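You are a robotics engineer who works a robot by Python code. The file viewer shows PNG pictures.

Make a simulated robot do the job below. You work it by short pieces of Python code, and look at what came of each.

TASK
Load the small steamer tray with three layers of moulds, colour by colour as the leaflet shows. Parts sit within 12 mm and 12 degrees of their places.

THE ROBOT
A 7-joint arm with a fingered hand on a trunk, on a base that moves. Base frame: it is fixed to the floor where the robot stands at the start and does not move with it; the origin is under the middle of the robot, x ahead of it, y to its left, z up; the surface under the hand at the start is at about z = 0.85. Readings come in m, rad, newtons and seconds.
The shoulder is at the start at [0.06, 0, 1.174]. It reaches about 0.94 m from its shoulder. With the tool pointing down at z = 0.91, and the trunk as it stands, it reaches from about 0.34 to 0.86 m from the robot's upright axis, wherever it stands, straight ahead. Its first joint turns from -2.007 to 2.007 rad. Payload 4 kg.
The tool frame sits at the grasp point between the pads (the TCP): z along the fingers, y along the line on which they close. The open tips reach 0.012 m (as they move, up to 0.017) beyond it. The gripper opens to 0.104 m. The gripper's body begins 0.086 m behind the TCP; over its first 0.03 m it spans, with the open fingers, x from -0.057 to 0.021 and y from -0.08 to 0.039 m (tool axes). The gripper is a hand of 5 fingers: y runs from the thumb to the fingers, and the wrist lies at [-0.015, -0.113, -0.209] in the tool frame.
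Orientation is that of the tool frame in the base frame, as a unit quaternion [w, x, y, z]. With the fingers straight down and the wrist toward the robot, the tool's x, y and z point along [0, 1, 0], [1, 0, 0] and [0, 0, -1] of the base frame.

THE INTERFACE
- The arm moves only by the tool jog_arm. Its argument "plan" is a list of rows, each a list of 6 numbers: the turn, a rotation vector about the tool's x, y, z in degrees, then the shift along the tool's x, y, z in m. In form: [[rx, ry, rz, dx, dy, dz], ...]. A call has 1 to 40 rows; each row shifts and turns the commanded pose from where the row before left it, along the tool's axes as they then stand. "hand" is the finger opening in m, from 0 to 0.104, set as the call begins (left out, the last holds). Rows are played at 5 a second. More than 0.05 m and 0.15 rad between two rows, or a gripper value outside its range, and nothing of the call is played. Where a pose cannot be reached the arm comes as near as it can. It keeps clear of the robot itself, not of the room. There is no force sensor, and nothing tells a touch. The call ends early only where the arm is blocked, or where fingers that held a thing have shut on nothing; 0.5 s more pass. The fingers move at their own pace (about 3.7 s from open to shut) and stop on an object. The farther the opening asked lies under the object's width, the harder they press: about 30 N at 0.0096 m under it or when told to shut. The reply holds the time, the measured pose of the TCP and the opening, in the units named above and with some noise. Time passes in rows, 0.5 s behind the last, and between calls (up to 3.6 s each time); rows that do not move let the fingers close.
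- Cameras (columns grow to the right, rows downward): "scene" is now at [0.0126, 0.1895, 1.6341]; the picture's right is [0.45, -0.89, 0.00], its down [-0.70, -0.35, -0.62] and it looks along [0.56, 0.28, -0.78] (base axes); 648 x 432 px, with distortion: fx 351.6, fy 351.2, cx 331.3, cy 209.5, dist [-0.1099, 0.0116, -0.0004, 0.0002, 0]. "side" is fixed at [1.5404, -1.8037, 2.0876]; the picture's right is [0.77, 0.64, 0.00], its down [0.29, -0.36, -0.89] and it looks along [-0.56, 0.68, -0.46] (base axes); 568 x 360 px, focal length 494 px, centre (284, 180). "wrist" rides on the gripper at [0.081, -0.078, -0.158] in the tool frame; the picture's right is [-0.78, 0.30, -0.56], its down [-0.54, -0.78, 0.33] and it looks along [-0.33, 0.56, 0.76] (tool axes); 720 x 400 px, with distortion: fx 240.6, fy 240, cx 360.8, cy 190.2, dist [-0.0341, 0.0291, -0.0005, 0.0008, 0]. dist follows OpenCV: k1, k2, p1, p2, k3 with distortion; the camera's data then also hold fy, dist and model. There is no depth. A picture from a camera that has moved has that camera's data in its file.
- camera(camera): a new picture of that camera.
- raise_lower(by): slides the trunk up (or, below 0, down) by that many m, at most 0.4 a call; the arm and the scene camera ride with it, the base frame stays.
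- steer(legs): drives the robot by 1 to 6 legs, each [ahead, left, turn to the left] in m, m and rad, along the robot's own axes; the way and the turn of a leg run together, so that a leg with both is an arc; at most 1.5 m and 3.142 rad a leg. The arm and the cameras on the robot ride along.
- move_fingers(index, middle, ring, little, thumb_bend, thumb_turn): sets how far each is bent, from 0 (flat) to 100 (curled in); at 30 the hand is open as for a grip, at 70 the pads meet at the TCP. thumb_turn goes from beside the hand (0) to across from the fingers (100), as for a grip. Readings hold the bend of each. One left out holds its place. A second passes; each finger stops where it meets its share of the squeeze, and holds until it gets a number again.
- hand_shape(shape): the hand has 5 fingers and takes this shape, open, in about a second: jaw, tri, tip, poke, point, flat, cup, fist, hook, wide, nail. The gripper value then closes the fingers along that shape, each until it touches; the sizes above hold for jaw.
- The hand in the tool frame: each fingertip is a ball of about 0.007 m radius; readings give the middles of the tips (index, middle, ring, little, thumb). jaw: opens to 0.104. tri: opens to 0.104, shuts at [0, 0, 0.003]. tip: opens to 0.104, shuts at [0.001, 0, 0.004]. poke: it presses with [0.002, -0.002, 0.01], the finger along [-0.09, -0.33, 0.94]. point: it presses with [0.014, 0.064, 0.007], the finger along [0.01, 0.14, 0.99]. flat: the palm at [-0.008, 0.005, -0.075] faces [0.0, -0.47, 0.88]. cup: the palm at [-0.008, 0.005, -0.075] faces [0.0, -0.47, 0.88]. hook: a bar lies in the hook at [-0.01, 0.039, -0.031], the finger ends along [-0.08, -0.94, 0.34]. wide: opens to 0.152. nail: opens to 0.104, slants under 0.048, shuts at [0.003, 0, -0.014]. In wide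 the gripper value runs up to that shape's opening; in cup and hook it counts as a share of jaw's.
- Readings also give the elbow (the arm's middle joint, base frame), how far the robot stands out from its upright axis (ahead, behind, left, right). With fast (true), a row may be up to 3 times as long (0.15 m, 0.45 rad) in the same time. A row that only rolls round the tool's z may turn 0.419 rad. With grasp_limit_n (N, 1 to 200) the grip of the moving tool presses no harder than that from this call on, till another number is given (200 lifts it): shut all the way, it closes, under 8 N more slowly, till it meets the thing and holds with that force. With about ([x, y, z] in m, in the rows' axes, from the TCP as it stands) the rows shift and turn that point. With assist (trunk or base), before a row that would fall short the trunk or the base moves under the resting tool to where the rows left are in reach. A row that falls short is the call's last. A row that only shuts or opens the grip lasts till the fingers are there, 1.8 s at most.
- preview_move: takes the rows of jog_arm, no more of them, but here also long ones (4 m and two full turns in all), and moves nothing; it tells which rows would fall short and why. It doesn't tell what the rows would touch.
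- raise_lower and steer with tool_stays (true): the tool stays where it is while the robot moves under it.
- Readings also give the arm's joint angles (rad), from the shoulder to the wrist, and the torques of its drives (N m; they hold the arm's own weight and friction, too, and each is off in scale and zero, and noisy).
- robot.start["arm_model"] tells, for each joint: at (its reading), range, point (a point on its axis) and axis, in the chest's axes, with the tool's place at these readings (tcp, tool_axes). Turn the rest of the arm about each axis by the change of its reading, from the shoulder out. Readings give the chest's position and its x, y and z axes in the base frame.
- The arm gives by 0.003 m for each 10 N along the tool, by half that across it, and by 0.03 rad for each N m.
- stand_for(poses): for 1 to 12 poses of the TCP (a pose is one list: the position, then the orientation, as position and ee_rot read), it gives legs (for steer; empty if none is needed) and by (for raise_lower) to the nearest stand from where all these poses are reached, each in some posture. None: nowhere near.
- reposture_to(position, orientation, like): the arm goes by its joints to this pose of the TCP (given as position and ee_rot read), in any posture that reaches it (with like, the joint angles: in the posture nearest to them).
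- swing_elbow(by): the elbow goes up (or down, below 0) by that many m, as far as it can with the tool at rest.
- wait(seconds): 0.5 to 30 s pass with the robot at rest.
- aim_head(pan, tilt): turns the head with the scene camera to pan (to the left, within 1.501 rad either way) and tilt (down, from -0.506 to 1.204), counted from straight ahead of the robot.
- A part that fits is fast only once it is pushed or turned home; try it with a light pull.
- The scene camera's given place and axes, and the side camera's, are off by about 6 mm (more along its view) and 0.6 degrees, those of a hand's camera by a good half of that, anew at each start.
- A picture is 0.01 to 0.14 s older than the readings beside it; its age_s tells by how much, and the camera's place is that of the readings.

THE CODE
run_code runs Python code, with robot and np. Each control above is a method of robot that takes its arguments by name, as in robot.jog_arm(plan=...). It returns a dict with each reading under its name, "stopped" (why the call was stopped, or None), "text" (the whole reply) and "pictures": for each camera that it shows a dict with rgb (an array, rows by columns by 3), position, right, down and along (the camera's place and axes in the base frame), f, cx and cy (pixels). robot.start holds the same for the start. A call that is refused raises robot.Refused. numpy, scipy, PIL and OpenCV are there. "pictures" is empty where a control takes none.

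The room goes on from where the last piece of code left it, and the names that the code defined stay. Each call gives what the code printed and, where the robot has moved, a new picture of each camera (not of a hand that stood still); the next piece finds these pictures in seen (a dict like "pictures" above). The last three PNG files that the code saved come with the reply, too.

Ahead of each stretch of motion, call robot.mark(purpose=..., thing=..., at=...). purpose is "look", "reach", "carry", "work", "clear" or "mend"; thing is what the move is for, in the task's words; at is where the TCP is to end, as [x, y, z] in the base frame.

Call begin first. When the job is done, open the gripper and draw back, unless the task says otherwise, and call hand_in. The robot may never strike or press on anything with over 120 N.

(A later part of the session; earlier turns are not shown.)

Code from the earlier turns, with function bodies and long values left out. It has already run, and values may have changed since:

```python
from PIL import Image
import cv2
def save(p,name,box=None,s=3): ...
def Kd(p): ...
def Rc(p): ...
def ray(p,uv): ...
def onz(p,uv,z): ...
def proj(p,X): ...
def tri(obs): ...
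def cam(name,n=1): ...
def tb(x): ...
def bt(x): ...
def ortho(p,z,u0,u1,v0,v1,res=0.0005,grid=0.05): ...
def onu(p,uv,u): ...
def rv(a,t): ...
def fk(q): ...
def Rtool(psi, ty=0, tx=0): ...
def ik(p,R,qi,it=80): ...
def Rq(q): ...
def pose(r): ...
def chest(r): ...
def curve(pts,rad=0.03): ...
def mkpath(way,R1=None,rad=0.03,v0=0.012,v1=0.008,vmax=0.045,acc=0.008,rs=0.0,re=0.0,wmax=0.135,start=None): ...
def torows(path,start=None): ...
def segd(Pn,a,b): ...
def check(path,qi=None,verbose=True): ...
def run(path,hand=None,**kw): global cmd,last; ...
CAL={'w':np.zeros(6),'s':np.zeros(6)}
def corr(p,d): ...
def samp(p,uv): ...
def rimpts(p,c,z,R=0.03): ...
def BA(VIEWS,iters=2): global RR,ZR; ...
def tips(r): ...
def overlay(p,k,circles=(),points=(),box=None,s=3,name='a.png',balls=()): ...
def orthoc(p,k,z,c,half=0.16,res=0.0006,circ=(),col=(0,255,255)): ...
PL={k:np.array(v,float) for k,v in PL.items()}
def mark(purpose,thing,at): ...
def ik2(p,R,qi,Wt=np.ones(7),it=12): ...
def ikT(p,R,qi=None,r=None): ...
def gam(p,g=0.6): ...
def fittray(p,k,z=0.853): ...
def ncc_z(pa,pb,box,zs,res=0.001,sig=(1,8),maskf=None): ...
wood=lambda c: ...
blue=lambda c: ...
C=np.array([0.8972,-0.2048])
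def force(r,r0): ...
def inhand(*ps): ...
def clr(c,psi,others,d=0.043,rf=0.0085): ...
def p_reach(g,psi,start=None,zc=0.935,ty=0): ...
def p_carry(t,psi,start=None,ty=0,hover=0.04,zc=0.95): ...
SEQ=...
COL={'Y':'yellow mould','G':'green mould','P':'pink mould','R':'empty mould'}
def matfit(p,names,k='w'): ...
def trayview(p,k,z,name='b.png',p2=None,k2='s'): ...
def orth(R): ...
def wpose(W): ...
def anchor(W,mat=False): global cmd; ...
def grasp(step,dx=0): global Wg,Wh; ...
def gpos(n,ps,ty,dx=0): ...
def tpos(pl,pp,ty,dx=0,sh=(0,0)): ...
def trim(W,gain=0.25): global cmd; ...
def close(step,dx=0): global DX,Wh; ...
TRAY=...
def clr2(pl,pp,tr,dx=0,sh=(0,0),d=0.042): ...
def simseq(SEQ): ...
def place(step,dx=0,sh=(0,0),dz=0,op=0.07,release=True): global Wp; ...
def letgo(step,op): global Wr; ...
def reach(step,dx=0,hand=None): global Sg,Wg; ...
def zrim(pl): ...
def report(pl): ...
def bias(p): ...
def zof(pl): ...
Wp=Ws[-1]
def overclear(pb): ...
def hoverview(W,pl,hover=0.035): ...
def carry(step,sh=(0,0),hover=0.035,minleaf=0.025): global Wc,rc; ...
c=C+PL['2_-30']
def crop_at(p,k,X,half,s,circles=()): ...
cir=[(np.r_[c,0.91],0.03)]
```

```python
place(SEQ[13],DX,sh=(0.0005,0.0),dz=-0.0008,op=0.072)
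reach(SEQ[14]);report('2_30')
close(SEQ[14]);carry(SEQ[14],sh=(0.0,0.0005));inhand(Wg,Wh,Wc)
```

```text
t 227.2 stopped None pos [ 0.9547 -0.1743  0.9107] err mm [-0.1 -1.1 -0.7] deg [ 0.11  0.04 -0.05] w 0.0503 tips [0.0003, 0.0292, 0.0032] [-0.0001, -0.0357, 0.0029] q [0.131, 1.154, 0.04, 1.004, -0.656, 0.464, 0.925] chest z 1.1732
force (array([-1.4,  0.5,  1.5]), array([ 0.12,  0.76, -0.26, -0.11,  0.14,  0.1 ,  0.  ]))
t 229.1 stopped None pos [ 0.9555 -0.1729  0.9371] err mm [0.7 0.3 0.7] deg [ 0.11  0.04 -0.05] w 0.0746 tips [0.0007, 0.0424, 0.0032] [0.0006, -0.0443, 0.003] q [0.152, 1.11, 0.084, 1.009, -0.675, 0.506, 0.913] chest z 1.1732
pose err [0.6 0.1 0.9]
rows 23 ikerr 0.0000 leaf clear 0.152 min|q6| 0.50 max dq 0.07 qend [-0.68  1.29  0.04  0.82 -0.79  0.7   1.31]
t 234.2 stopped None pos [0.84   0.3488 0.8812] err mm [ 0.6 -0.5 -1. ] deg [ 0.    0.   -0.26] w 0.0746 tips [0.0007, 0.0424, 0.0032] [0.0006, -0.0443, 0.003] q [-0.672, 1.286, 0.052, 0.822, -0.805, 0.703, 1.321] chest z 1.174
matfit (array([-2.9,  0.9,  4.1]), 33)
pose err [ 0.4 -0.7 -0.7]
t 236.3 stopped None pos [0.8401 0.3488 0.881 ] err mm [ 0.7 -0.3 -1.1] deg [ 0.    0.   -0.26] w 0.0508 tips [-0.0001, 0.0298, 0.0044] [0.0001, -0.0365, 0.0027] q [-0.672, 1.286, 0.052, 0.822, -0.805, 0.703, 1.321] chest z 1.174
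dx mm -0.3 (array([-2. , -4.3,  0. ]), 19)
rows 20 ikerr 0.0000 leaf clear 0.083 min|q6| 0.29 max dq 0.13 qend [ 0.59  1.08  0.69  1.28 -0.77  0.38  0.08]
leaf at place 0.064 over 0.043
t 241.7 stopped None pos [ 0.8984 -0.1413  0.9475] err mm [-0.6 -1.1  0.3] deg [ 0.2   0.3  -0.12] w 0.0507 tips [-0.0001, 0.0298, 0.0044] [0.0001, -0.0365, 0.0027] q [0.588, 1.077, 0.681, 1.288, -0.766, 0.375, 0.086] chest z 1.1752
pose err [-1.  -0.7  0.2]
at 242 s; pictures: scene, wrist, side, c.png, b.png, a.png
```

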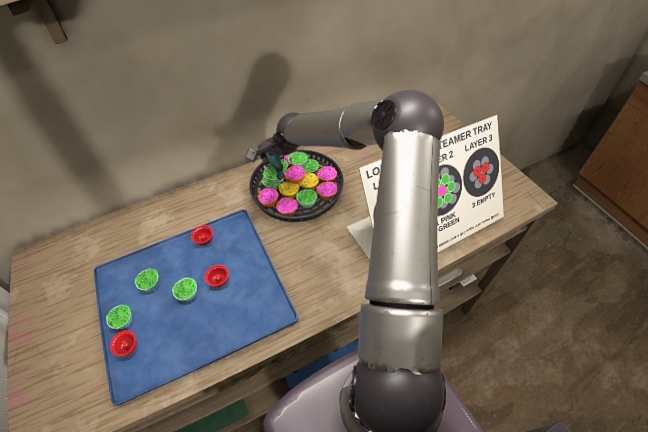

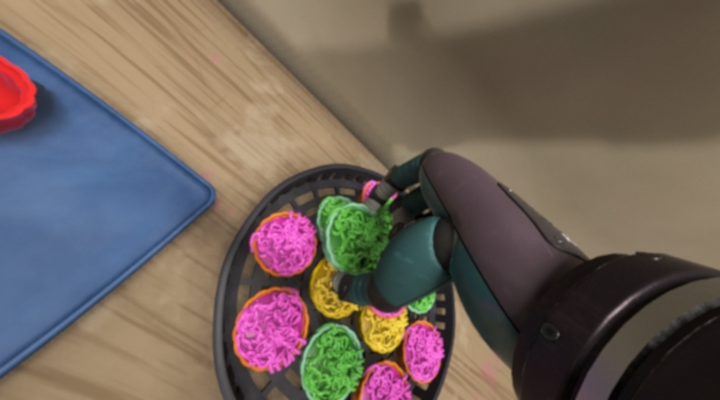

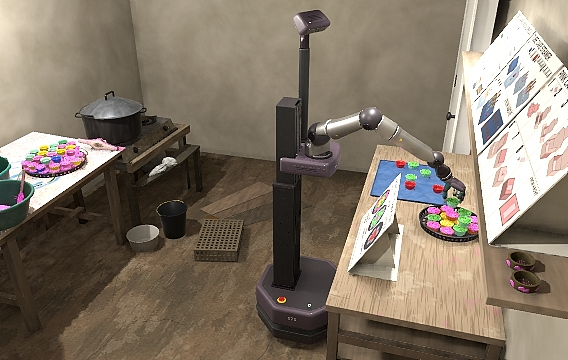

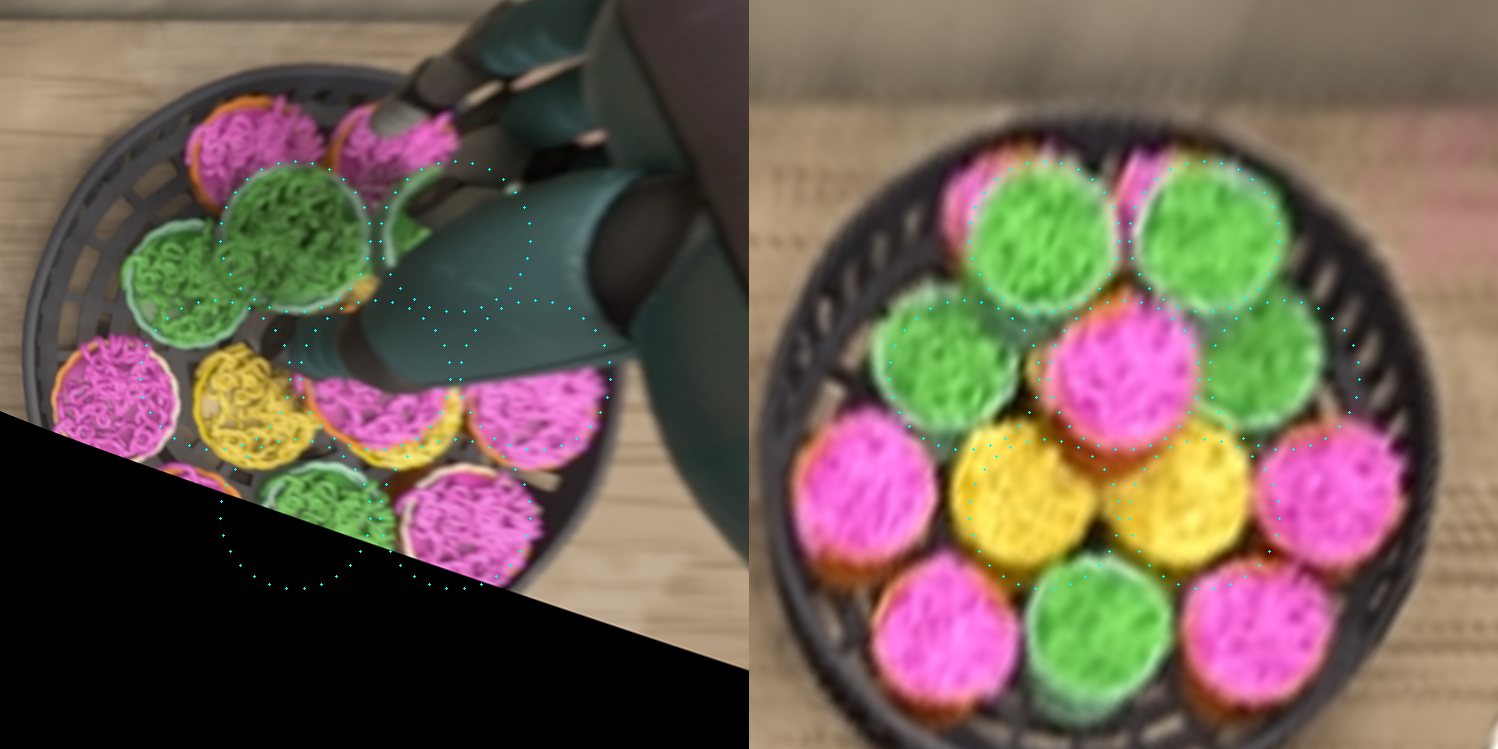

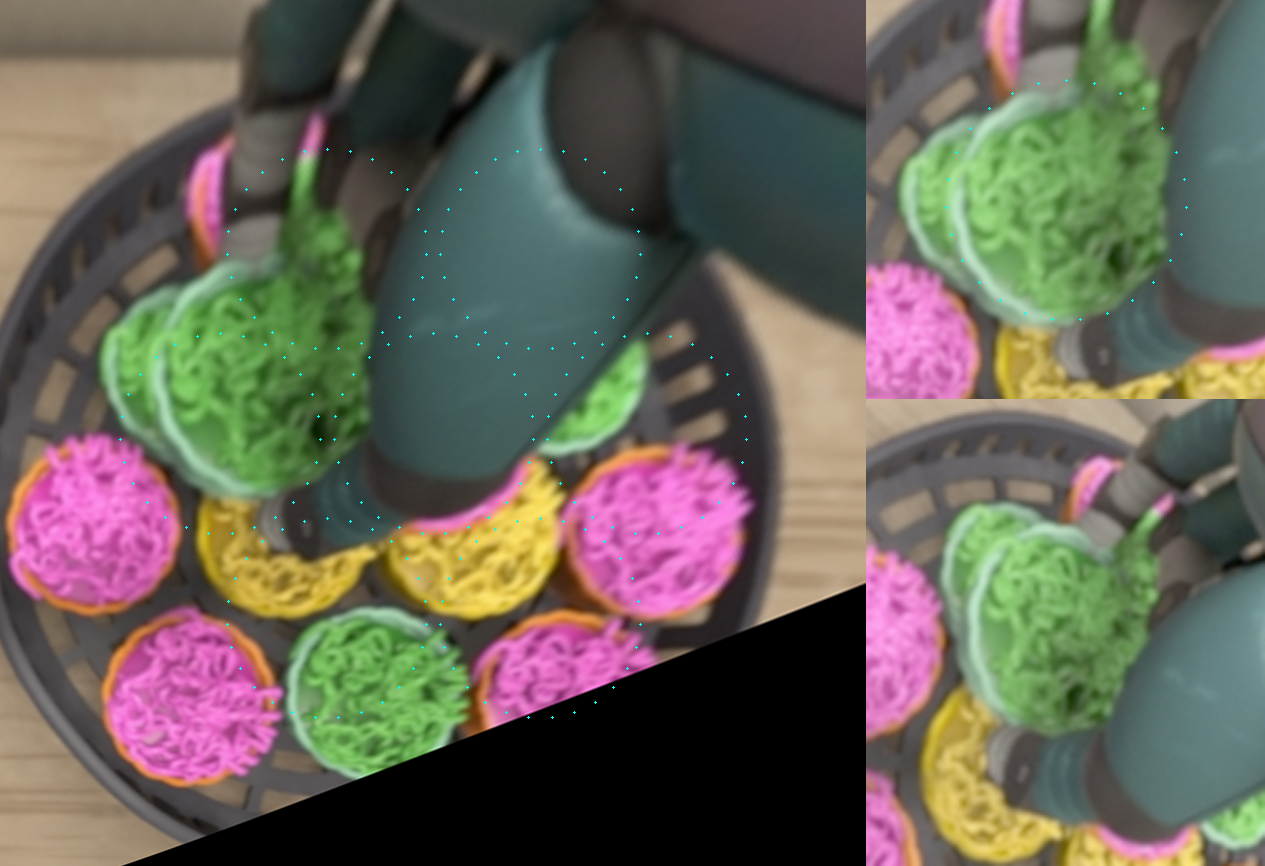

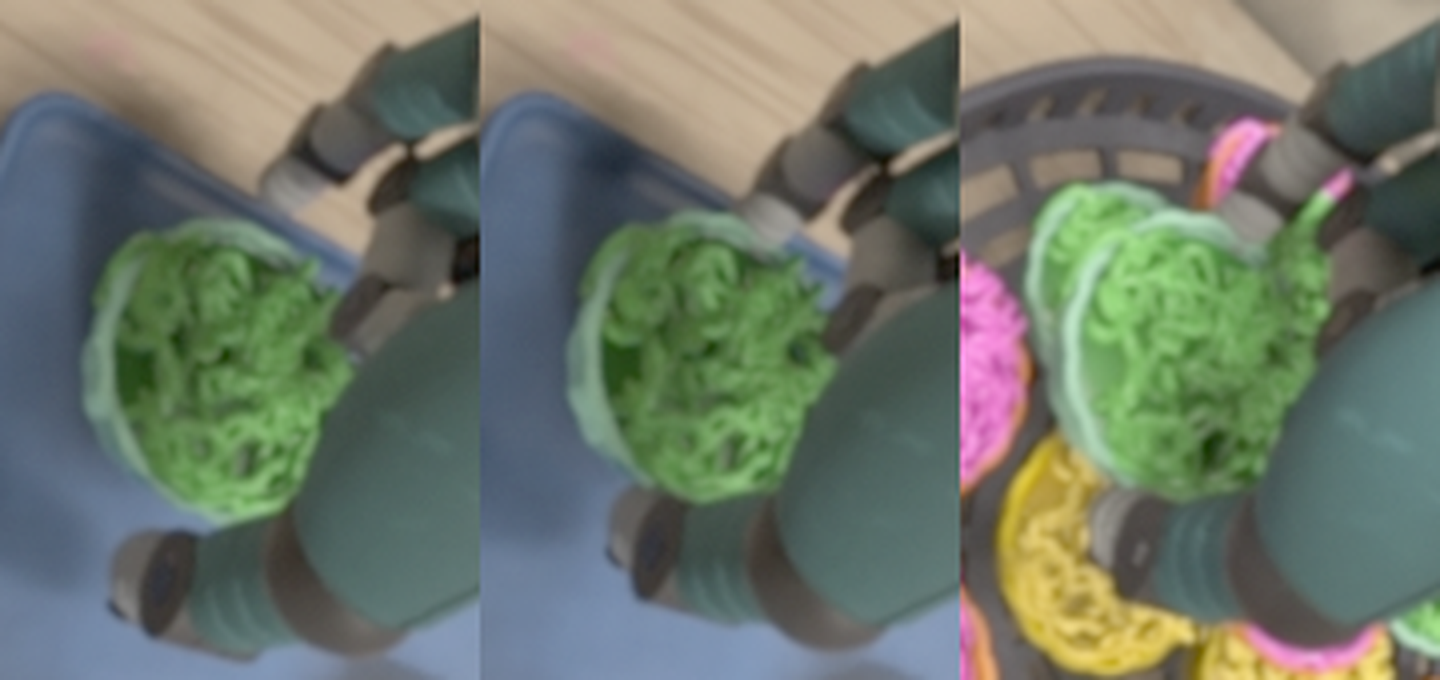

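```python
place(SEQ[14],DX,sh=(0.002,0.002),dz=-0.001,op=0.066)
reach(SEQ[15],hand=0.074);report('2_90')
close(SEQ[15]);carry(SEQ[15],sh=(0.0,-0.0012));inhand(Wg,Wh,Wc)
```

```text
t 243.2 stopped None pos [ 0.9016 -0.1405  0.9115] err mm [ 0.7 -1.8  0.3] deg [ 0.2   0.3  -0.12] w 0.0507 tips [-0.0001, 0.0298, 0.0044] [0.0001, -0.0365, 0.0027] q [0.559, 1.138, 0.634, 1.265, -0.78, 0.319, 0.093] chest z 1.1752
force (array([-1. ,  0. ,  0.7]), array([-0.04,  0.25,  0.12, -0.34,  0.05,  0.17, -0.12]))
t 245.1 stopped None pos [ 0.8984 -0.1385  0.9349] err mm [-2.5  0.3 -1.3] deg [ 0.2   0.3  -0.12] w 0.0664 tips [0.0002, 0.0406, 0.0037] [0.0005, -0.0407, 0.0034] q [0.571, 1.093, 0.654, 1.281, -0.761, 0.353, 0.087] chest z 1.1752
pose err [-2.2  0.2 -0.4]
rows 23 ikerr 0.0000 leaf clear 0.088 min|q6| 0.18 max dq 0.23 qend [-1.07  1.23 -0.33  1.   -0.38  1.05  1.92]
t 250.3 stopped None pos [0.6982 0.3512 0.8823] err mm [-0.1  2.2  0.1] deg [-0.05  0.22 -0.1 ] w 0.074 tips [0.0, 0.0438, 0.004] [-0.0004, -0.0458, 0.0029] q [-1.052, 1.215, -0.288, 1.014, -0.426, 1.059, 1.936] chest z 1.1737
matfit (array([ 0. , -0.2,  1. ]), 49)
pose err [ 0.2  1.8 -0.2]
t 252.9 stopped None pos [0.6967 0.3495 0.8823] err mm [-1.6  0.2  0.1] deg [-0.05  0.22 -0.1 ] w 0.0509 tips [0.0006, 0.0308, 0.0049] [0.0002, -0.0348, 0.0028] q [-1.052, 1.213, -0.288, 1.021, -0.428, 1.054, 1.936] chest z 1.1737
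dx mm -0.2 (array([-0.5, -0.5, -0.5]), 39)
rows 23 ikerr 0.0000 leaf clear 0.095 min|q6| 0.39 max dq 0.11 qend [ 0.23  1.01 -0.07  1.18 -0.52  0.4   0.85]
leaf at place 0.079 over 0.022
t 258.5 stopped None pos [ 0.8983 -0.2708  0.9465] err mm [-0.1  0.2 -0.9] deg [ 0.14 -0.08 -0.35] w 0.0502 tips [0.0006, 0.0308, 0.0049] [0.0002, -0.0348, 0.0028] q [0.225, 1.002, -0.065, 1.201, -0.543, 0.393, 0.881] chest z 1.1743
pose err [ 0.   0.2 -0.5]
at 259 s; pictures: scene, wrist, side, c.png, b.png, a.png
```

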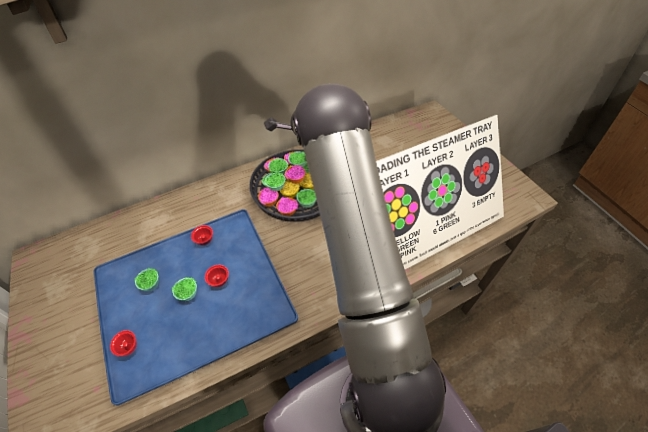

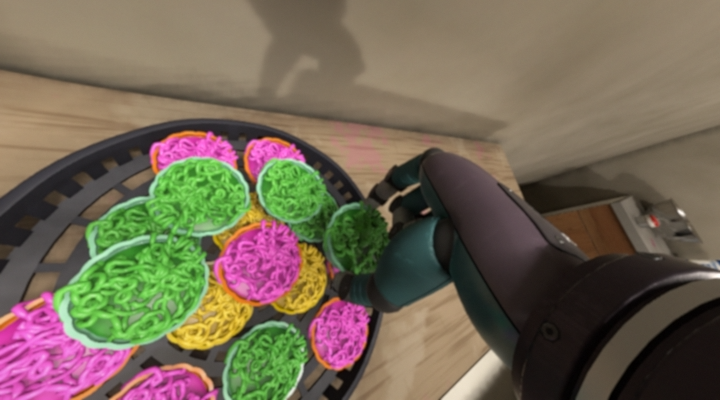

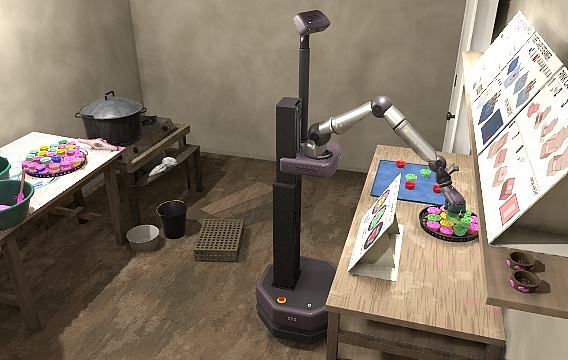

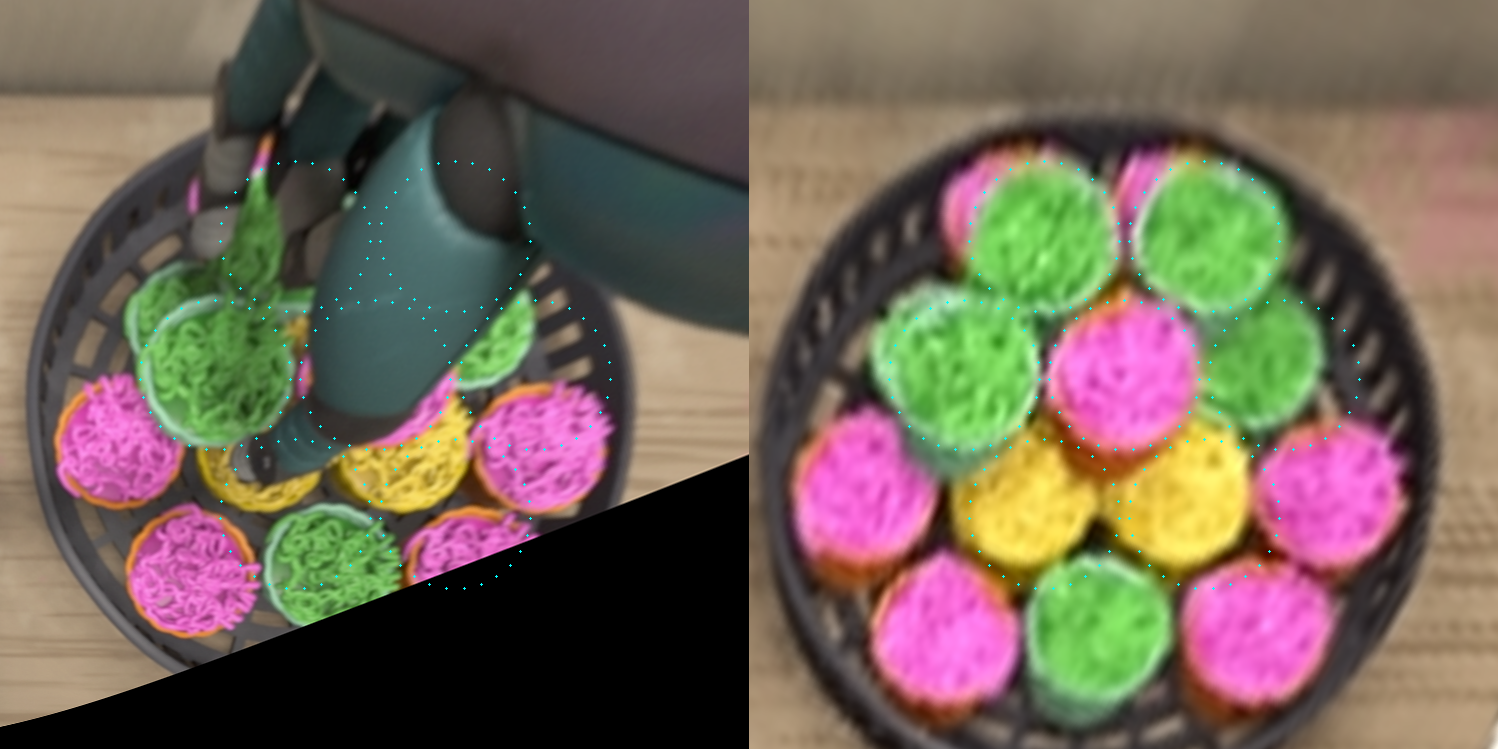

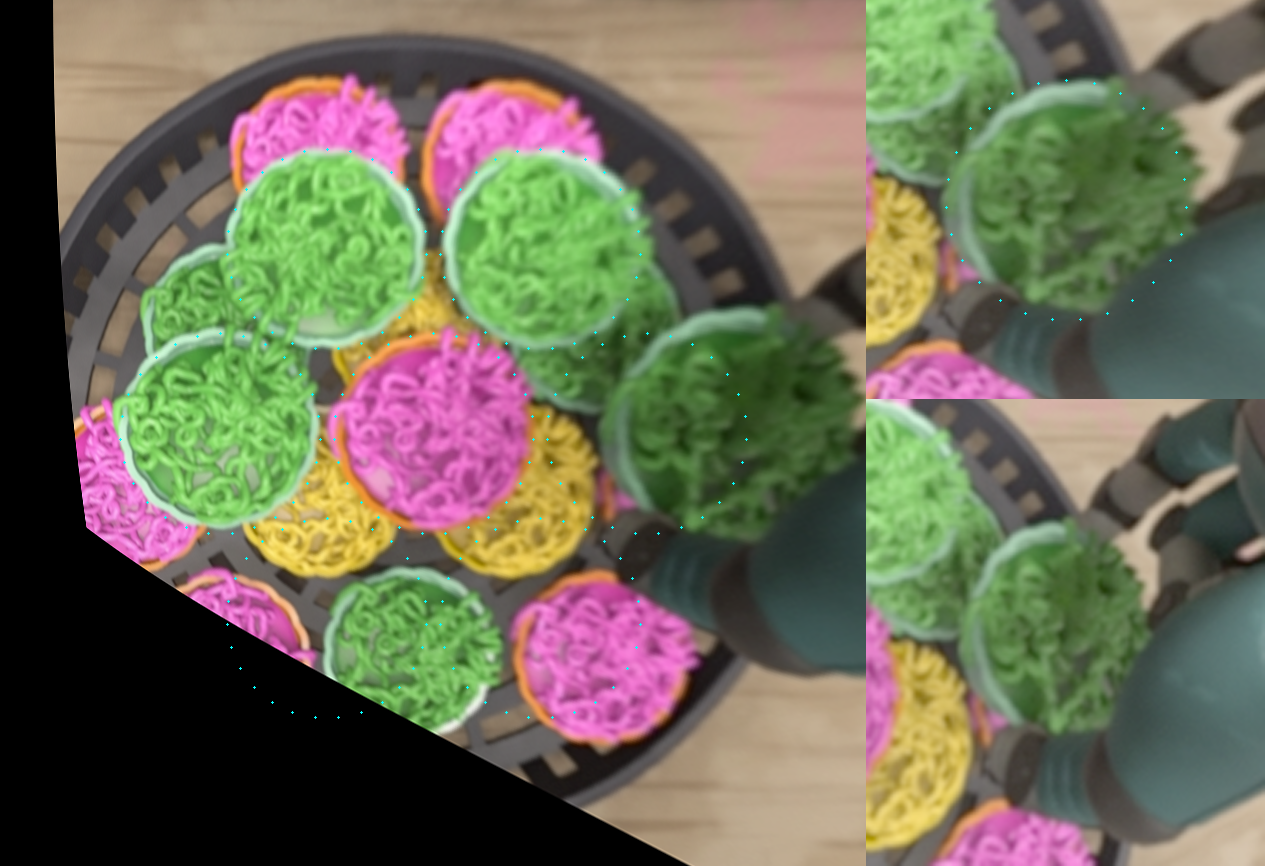

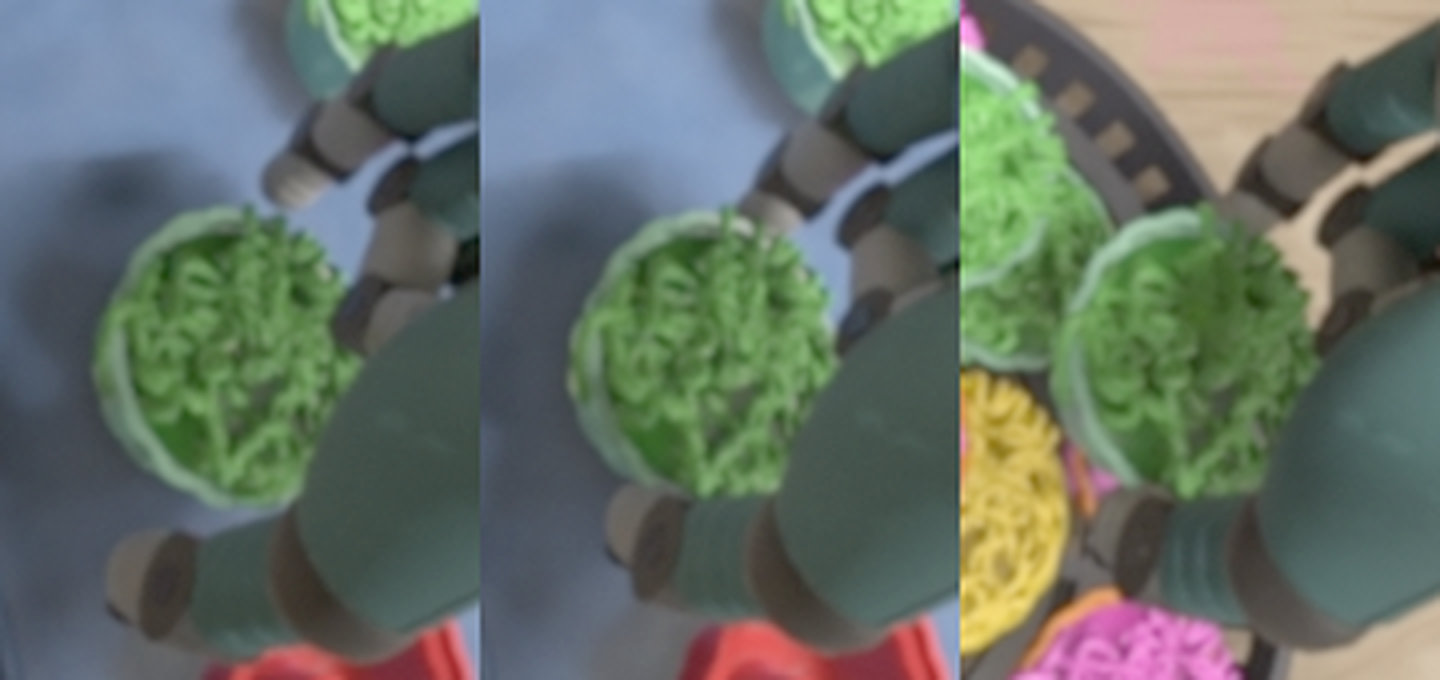

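```python
place(SEQ[15],DX,sh=(0.0,-0.0005),dz=0.0,op=0.072)
reach(SEQ[16]);report('2_-90')
close(SEQ[16]);carry(SEQ[16],sh=(-0.0012,-0.001));inhand(Wg,Wh,Wc)
```

```text
t 260.0 stopped None pos [ 0.8992 -0.2695  0.9115] err mm [ 0.8  0.8 -0.9] deg [ 0.14 -0.08 -0.35] w 0.0502 tips [0.0006, 0.0308, 0.0049] [-0.0004, -0.0361, 0.0026] q [0.201, 1.07, -0.105, 1.189, -0.545, 0.34, 0.922] chest z 1.1743
force (array([ 1. , -0.1, -0.6]), array([-0.05, -0.2 , -0.43,  0.31,  0.06, -0.09,  0.  ]))
t 261.9 stopped None pos [ 0.8971 -0.2698  0.9375] err mm [-1.3  0.5  0.1] deg [ 0.14 -0.08 -0.35] w 0.0721 tips [0.0002, 0.0419, 0.0039] [0.0, -0.0439, 0.0037] q [0.211, 1.018, -0.086, 1.203, -0.534, 0.375, 0.89] chest z 1.1743
pose err [-0.7  0.9  0.9]
rows 23 ikerr 0.0000 leaf clear 0.098 min|q6| 0.38 max dq 0.11 qend [-0.84  1.35 -0.31  0.72 -0.28  1.37  2.09]
t 267.6 stopped None pos [0.7673 0.2667 0.8808] err mm [-0.3  0.4 -1.6] deg [-0.11  0.12 -0.07] w 0.0721 tips [0.0002, 0.0419, 0.0039] [0.0, -0.0439, 0.0037] q [-0.843, 1.346, -0.316, 0.738, -0.279, 1.361, 2.091] chest z 1.1747
matfit (array([ 0.5, -0.2,  0.1]), 16)
pose err [-0.3  0.3 -0.9]
t 269.4 stopped None pos [0.7674 0.2667 0.8807] err mm [-0.2  0.3 -1.5] deg [-0.11  0.12 -0.07] w 0.0502 tips [0.0004, 0.0303, 0.004] [0.0, -0.0353, 0.0029] q [-0.843, 1.346, -0.316, 0.738, -0.279, 1.361, 2.091] chest z 1.1747
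dx mm -0.1 None
rows 20 ikerr 0.0000 leaf clear 0.132 min|q6| 0.76 max dq 0.11 qend [-0.12  1.03 -0.43  1.24 -0.37  0.76  1.54]
leaf at place 0.132 over 0.044
t 274.6 stopped None pos [ 0.8408 -0.2399  0.9462] err mm [-0.1 -0.6 -1.2] deg [-0.11  0.01 -0.12] w 0.0497 tips [-0.0005, 0.0323, 0.0042] [0.0004, -0.034, 0.0027] q [-0.129, 1.019, -0.435, 1.257, -0.374, 0.756, 1.552] chest z 1.1742
pose err [-0.  -0.1 -0.1]
at 275 s; pictures: scene, wrist, side, c.png, b.png, a.png
```

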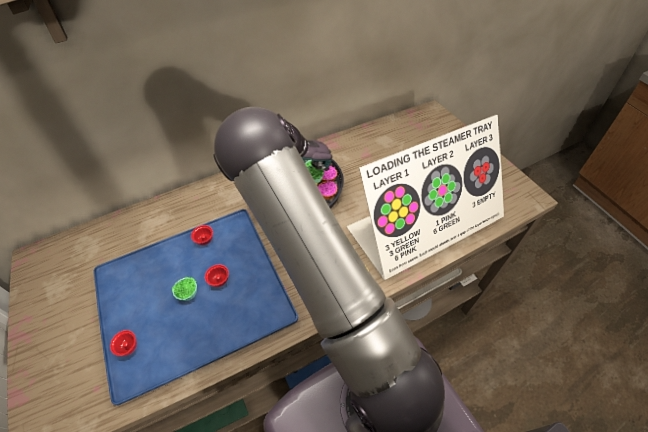

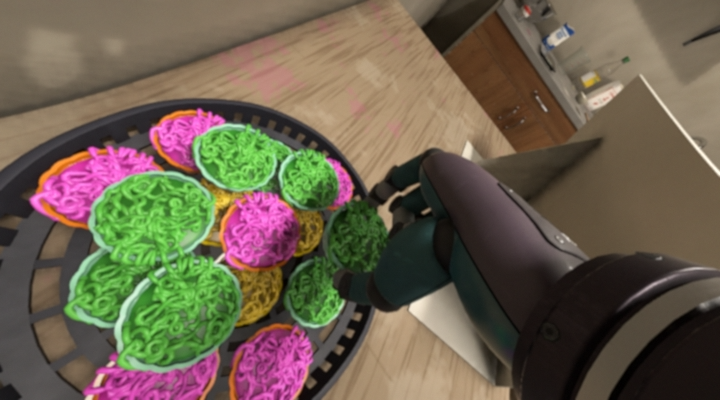

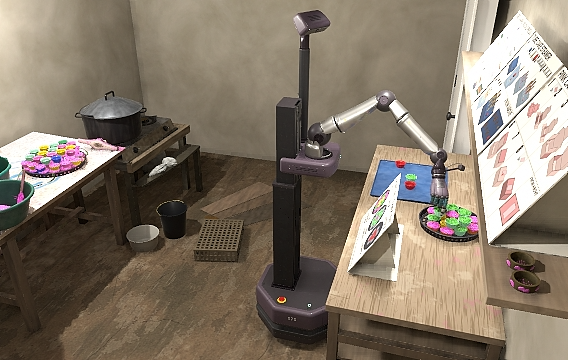

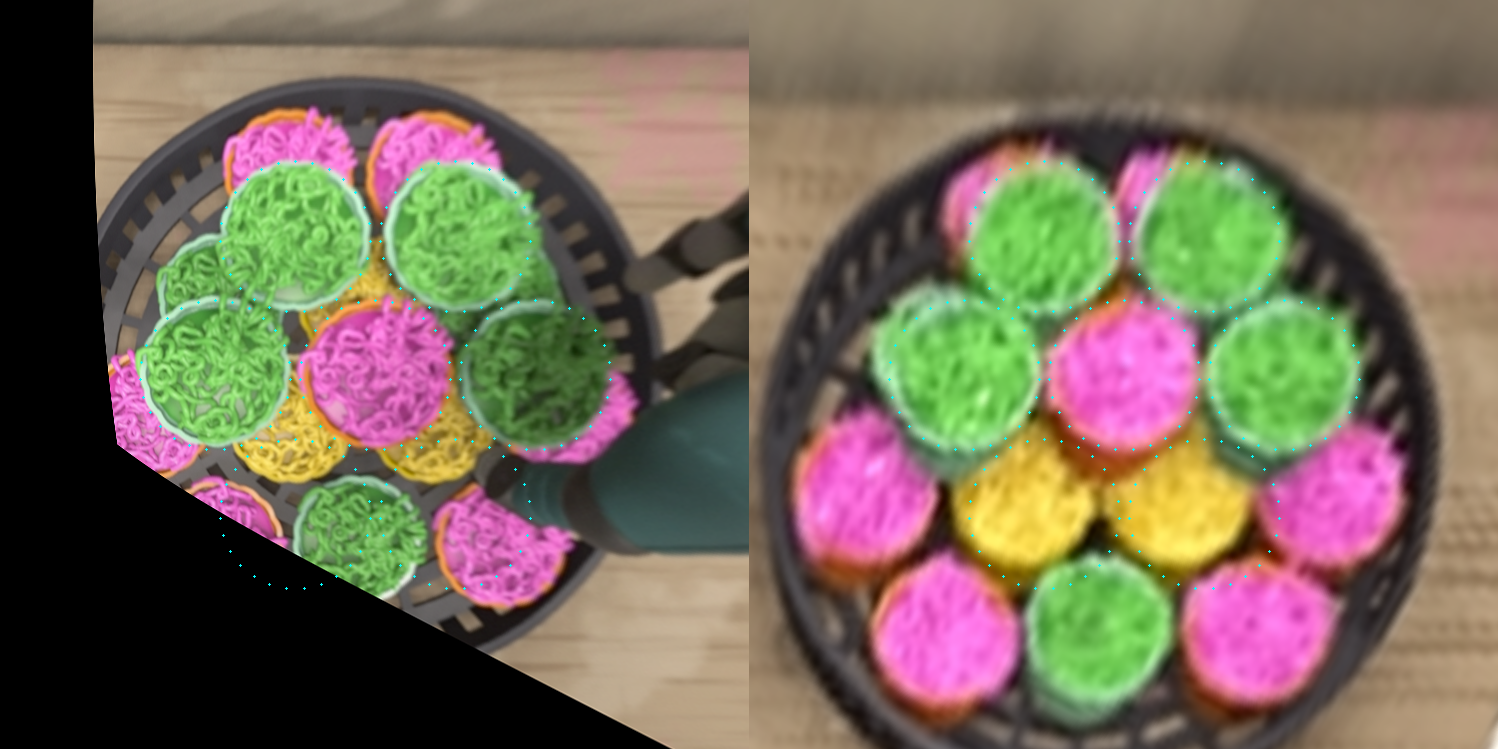

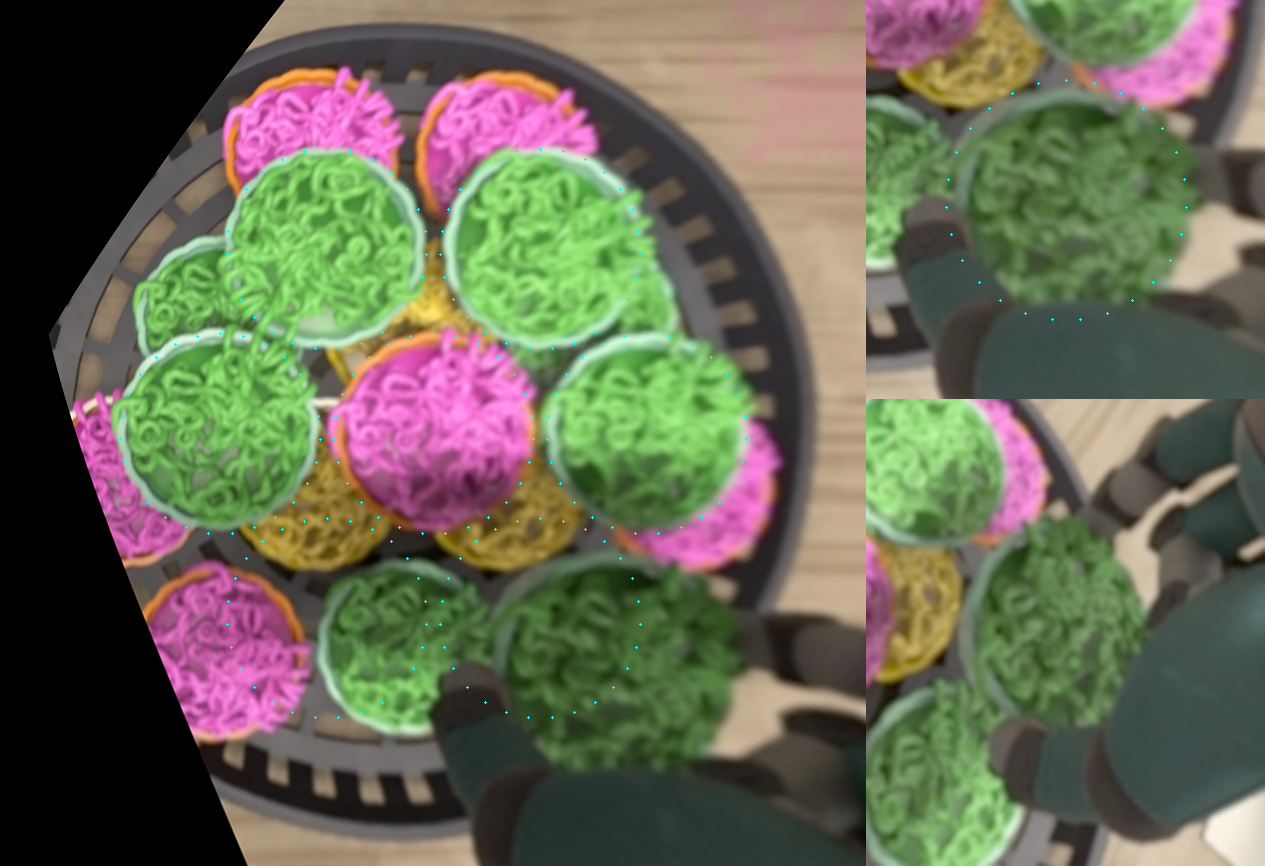

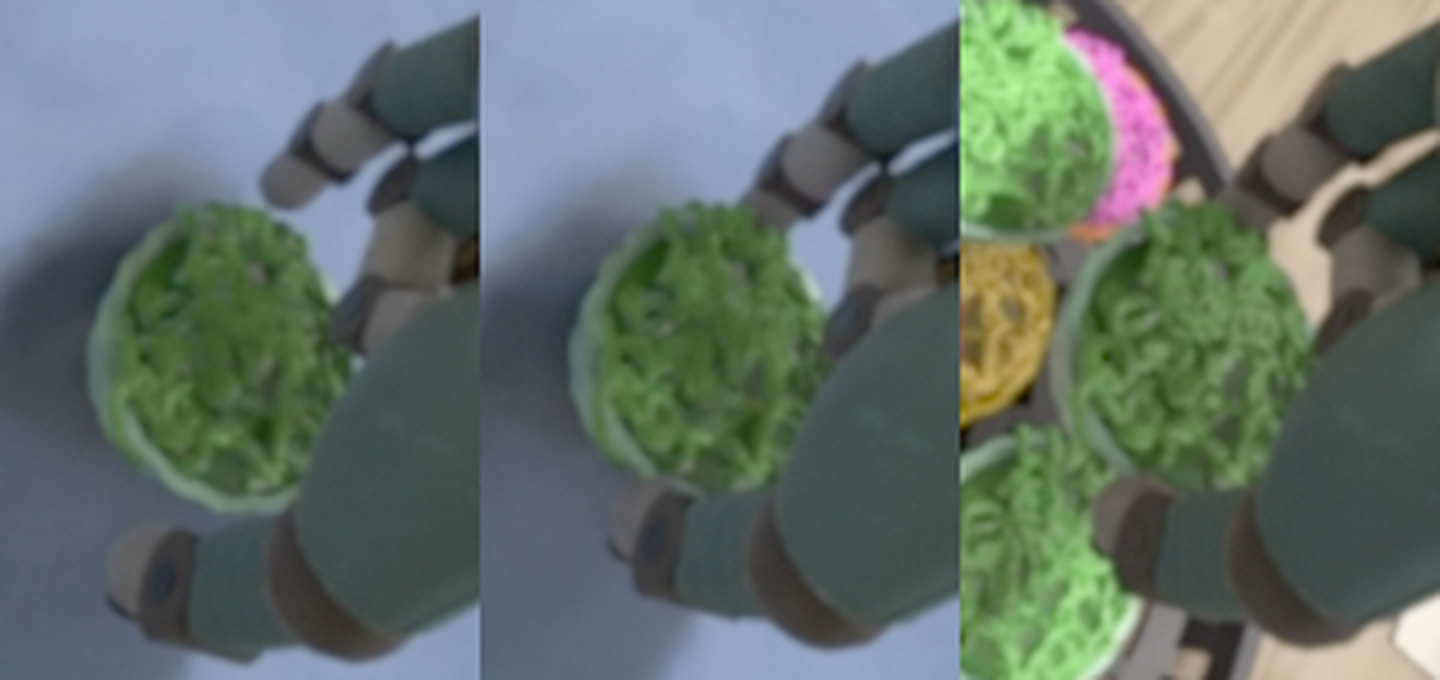

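```python
place(SEQ[16],DX,sh=(-0.0003,-0.0005),dz=-0.0008,op=0.072)
reach(SEQ[17],dx=-0.0035);report('2_-150')
close(SEQ[17]);SH=(-0.0017,0.001);print(clr2('2_150',-120,TRAY,DX,SH,0.04))
carry(SEQ[17],sh=SH);inhand(Wg,Wh,Wc)
```

```text
t 276.0 stopped None pos [ 0.8437 -0.2395  0.9117] err mm [ 2.  -0.7  0.1] deg [-0.11  0.01 -0.12] w 0.0497 tips [0.0002, 0.0314, 0.0041] [0.0004, -0.034, 0.0027] q [-0.129, 1.094, -0.44, 1.236, -0.367, 0.714, 1.587] chest z 1.1742
force (array([ 1.3, -0. ,  1. ]), array([ 0.28,  0.74,  0.22,  1.24,  0.13, -0.22, -0.02]))
t 278.0 stopped None pos [ 0.8432 -0.2385  0.9363] err mm [ 1.5  0.3 -0.3] deg [-0.11  0.01 -0.12] w 0.0737 tips [-0.0001, 0.0442, 0.0043] [-0.0008, -0.0445, 0.0028] q [-0.131, 1.044, -0.442, 1.246, -0.363, 0.745, 1.555] chest z 1.1742
pose err [0.7 0.1 1. ]
rows 21 ikerr 0.0000 leaf clear 0.134 min|q6| 0.74 max dq 0.08 qend [-0.96  1.05 -0.37  1.44 -0.39  0.9   2.1 ]
t 282.8 stopped None pos [0.6945 0.1849 0.8831] err mm [0.4 1.3 0.6] deg [-0.22 -0.12 -0.06] w 0.0737 tips [-0.0001, 0.0442, 0.0043] [-0.0008, -0.0445, 0.0028] q [-0.948, 1.038, -0.347, 1.442, -0.417, 0.913, 2.128] chest z 1.1726
matfit (array([-0.8, -1. , -0.3]), 36)
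pose err [-0.   0.7 -0. ]
t 284.6 stopped None pos [0.6946 0.1848 0.8831] err mm [0.5 1.1 0.6] deg [-0.22 -0.12 -0.06] w 0.0511 tips [-0.0002, 0.0325, 0.0044] [0.0004, -0.0332, 0.004] q [-0.948, 1.038, -0.347, 1.442, -0.417, 0.913, 2.128] chest z 1.1726
dx mm -3.3 (array([-1. , -0.8, -0.2]), 23)
[ 3.1 50.   3.6 50.   5.5 50. ]
rows 18 ikerr 0.0000 leaf clear 0.185 min|q6| 0.91 max dq 0.08 qend [-0.18  1.23 -0.49  0.83 -0.11  1.45  2.07]
leaf at place 0.185 over 0.043
t 288.8 stopped None pos [ 0.8367 -0.1713  0.9467] err mm [ 0.3  0.2 -0.5] deg [ 0.    0.   -0.05] w 0.051 tips [0.0003, 0.0325, 0.0043] [0.0009, -0.0336, 0.0027] q [-0.187, 1.225, -0.497, 0.84, -0.101, 1.433, 2.065] chest z 1.1747
pose err [ 0.2  0.  -0.2]
at 289 s; pictures: scene, wrist, side, c.png, b.png, a.png
```

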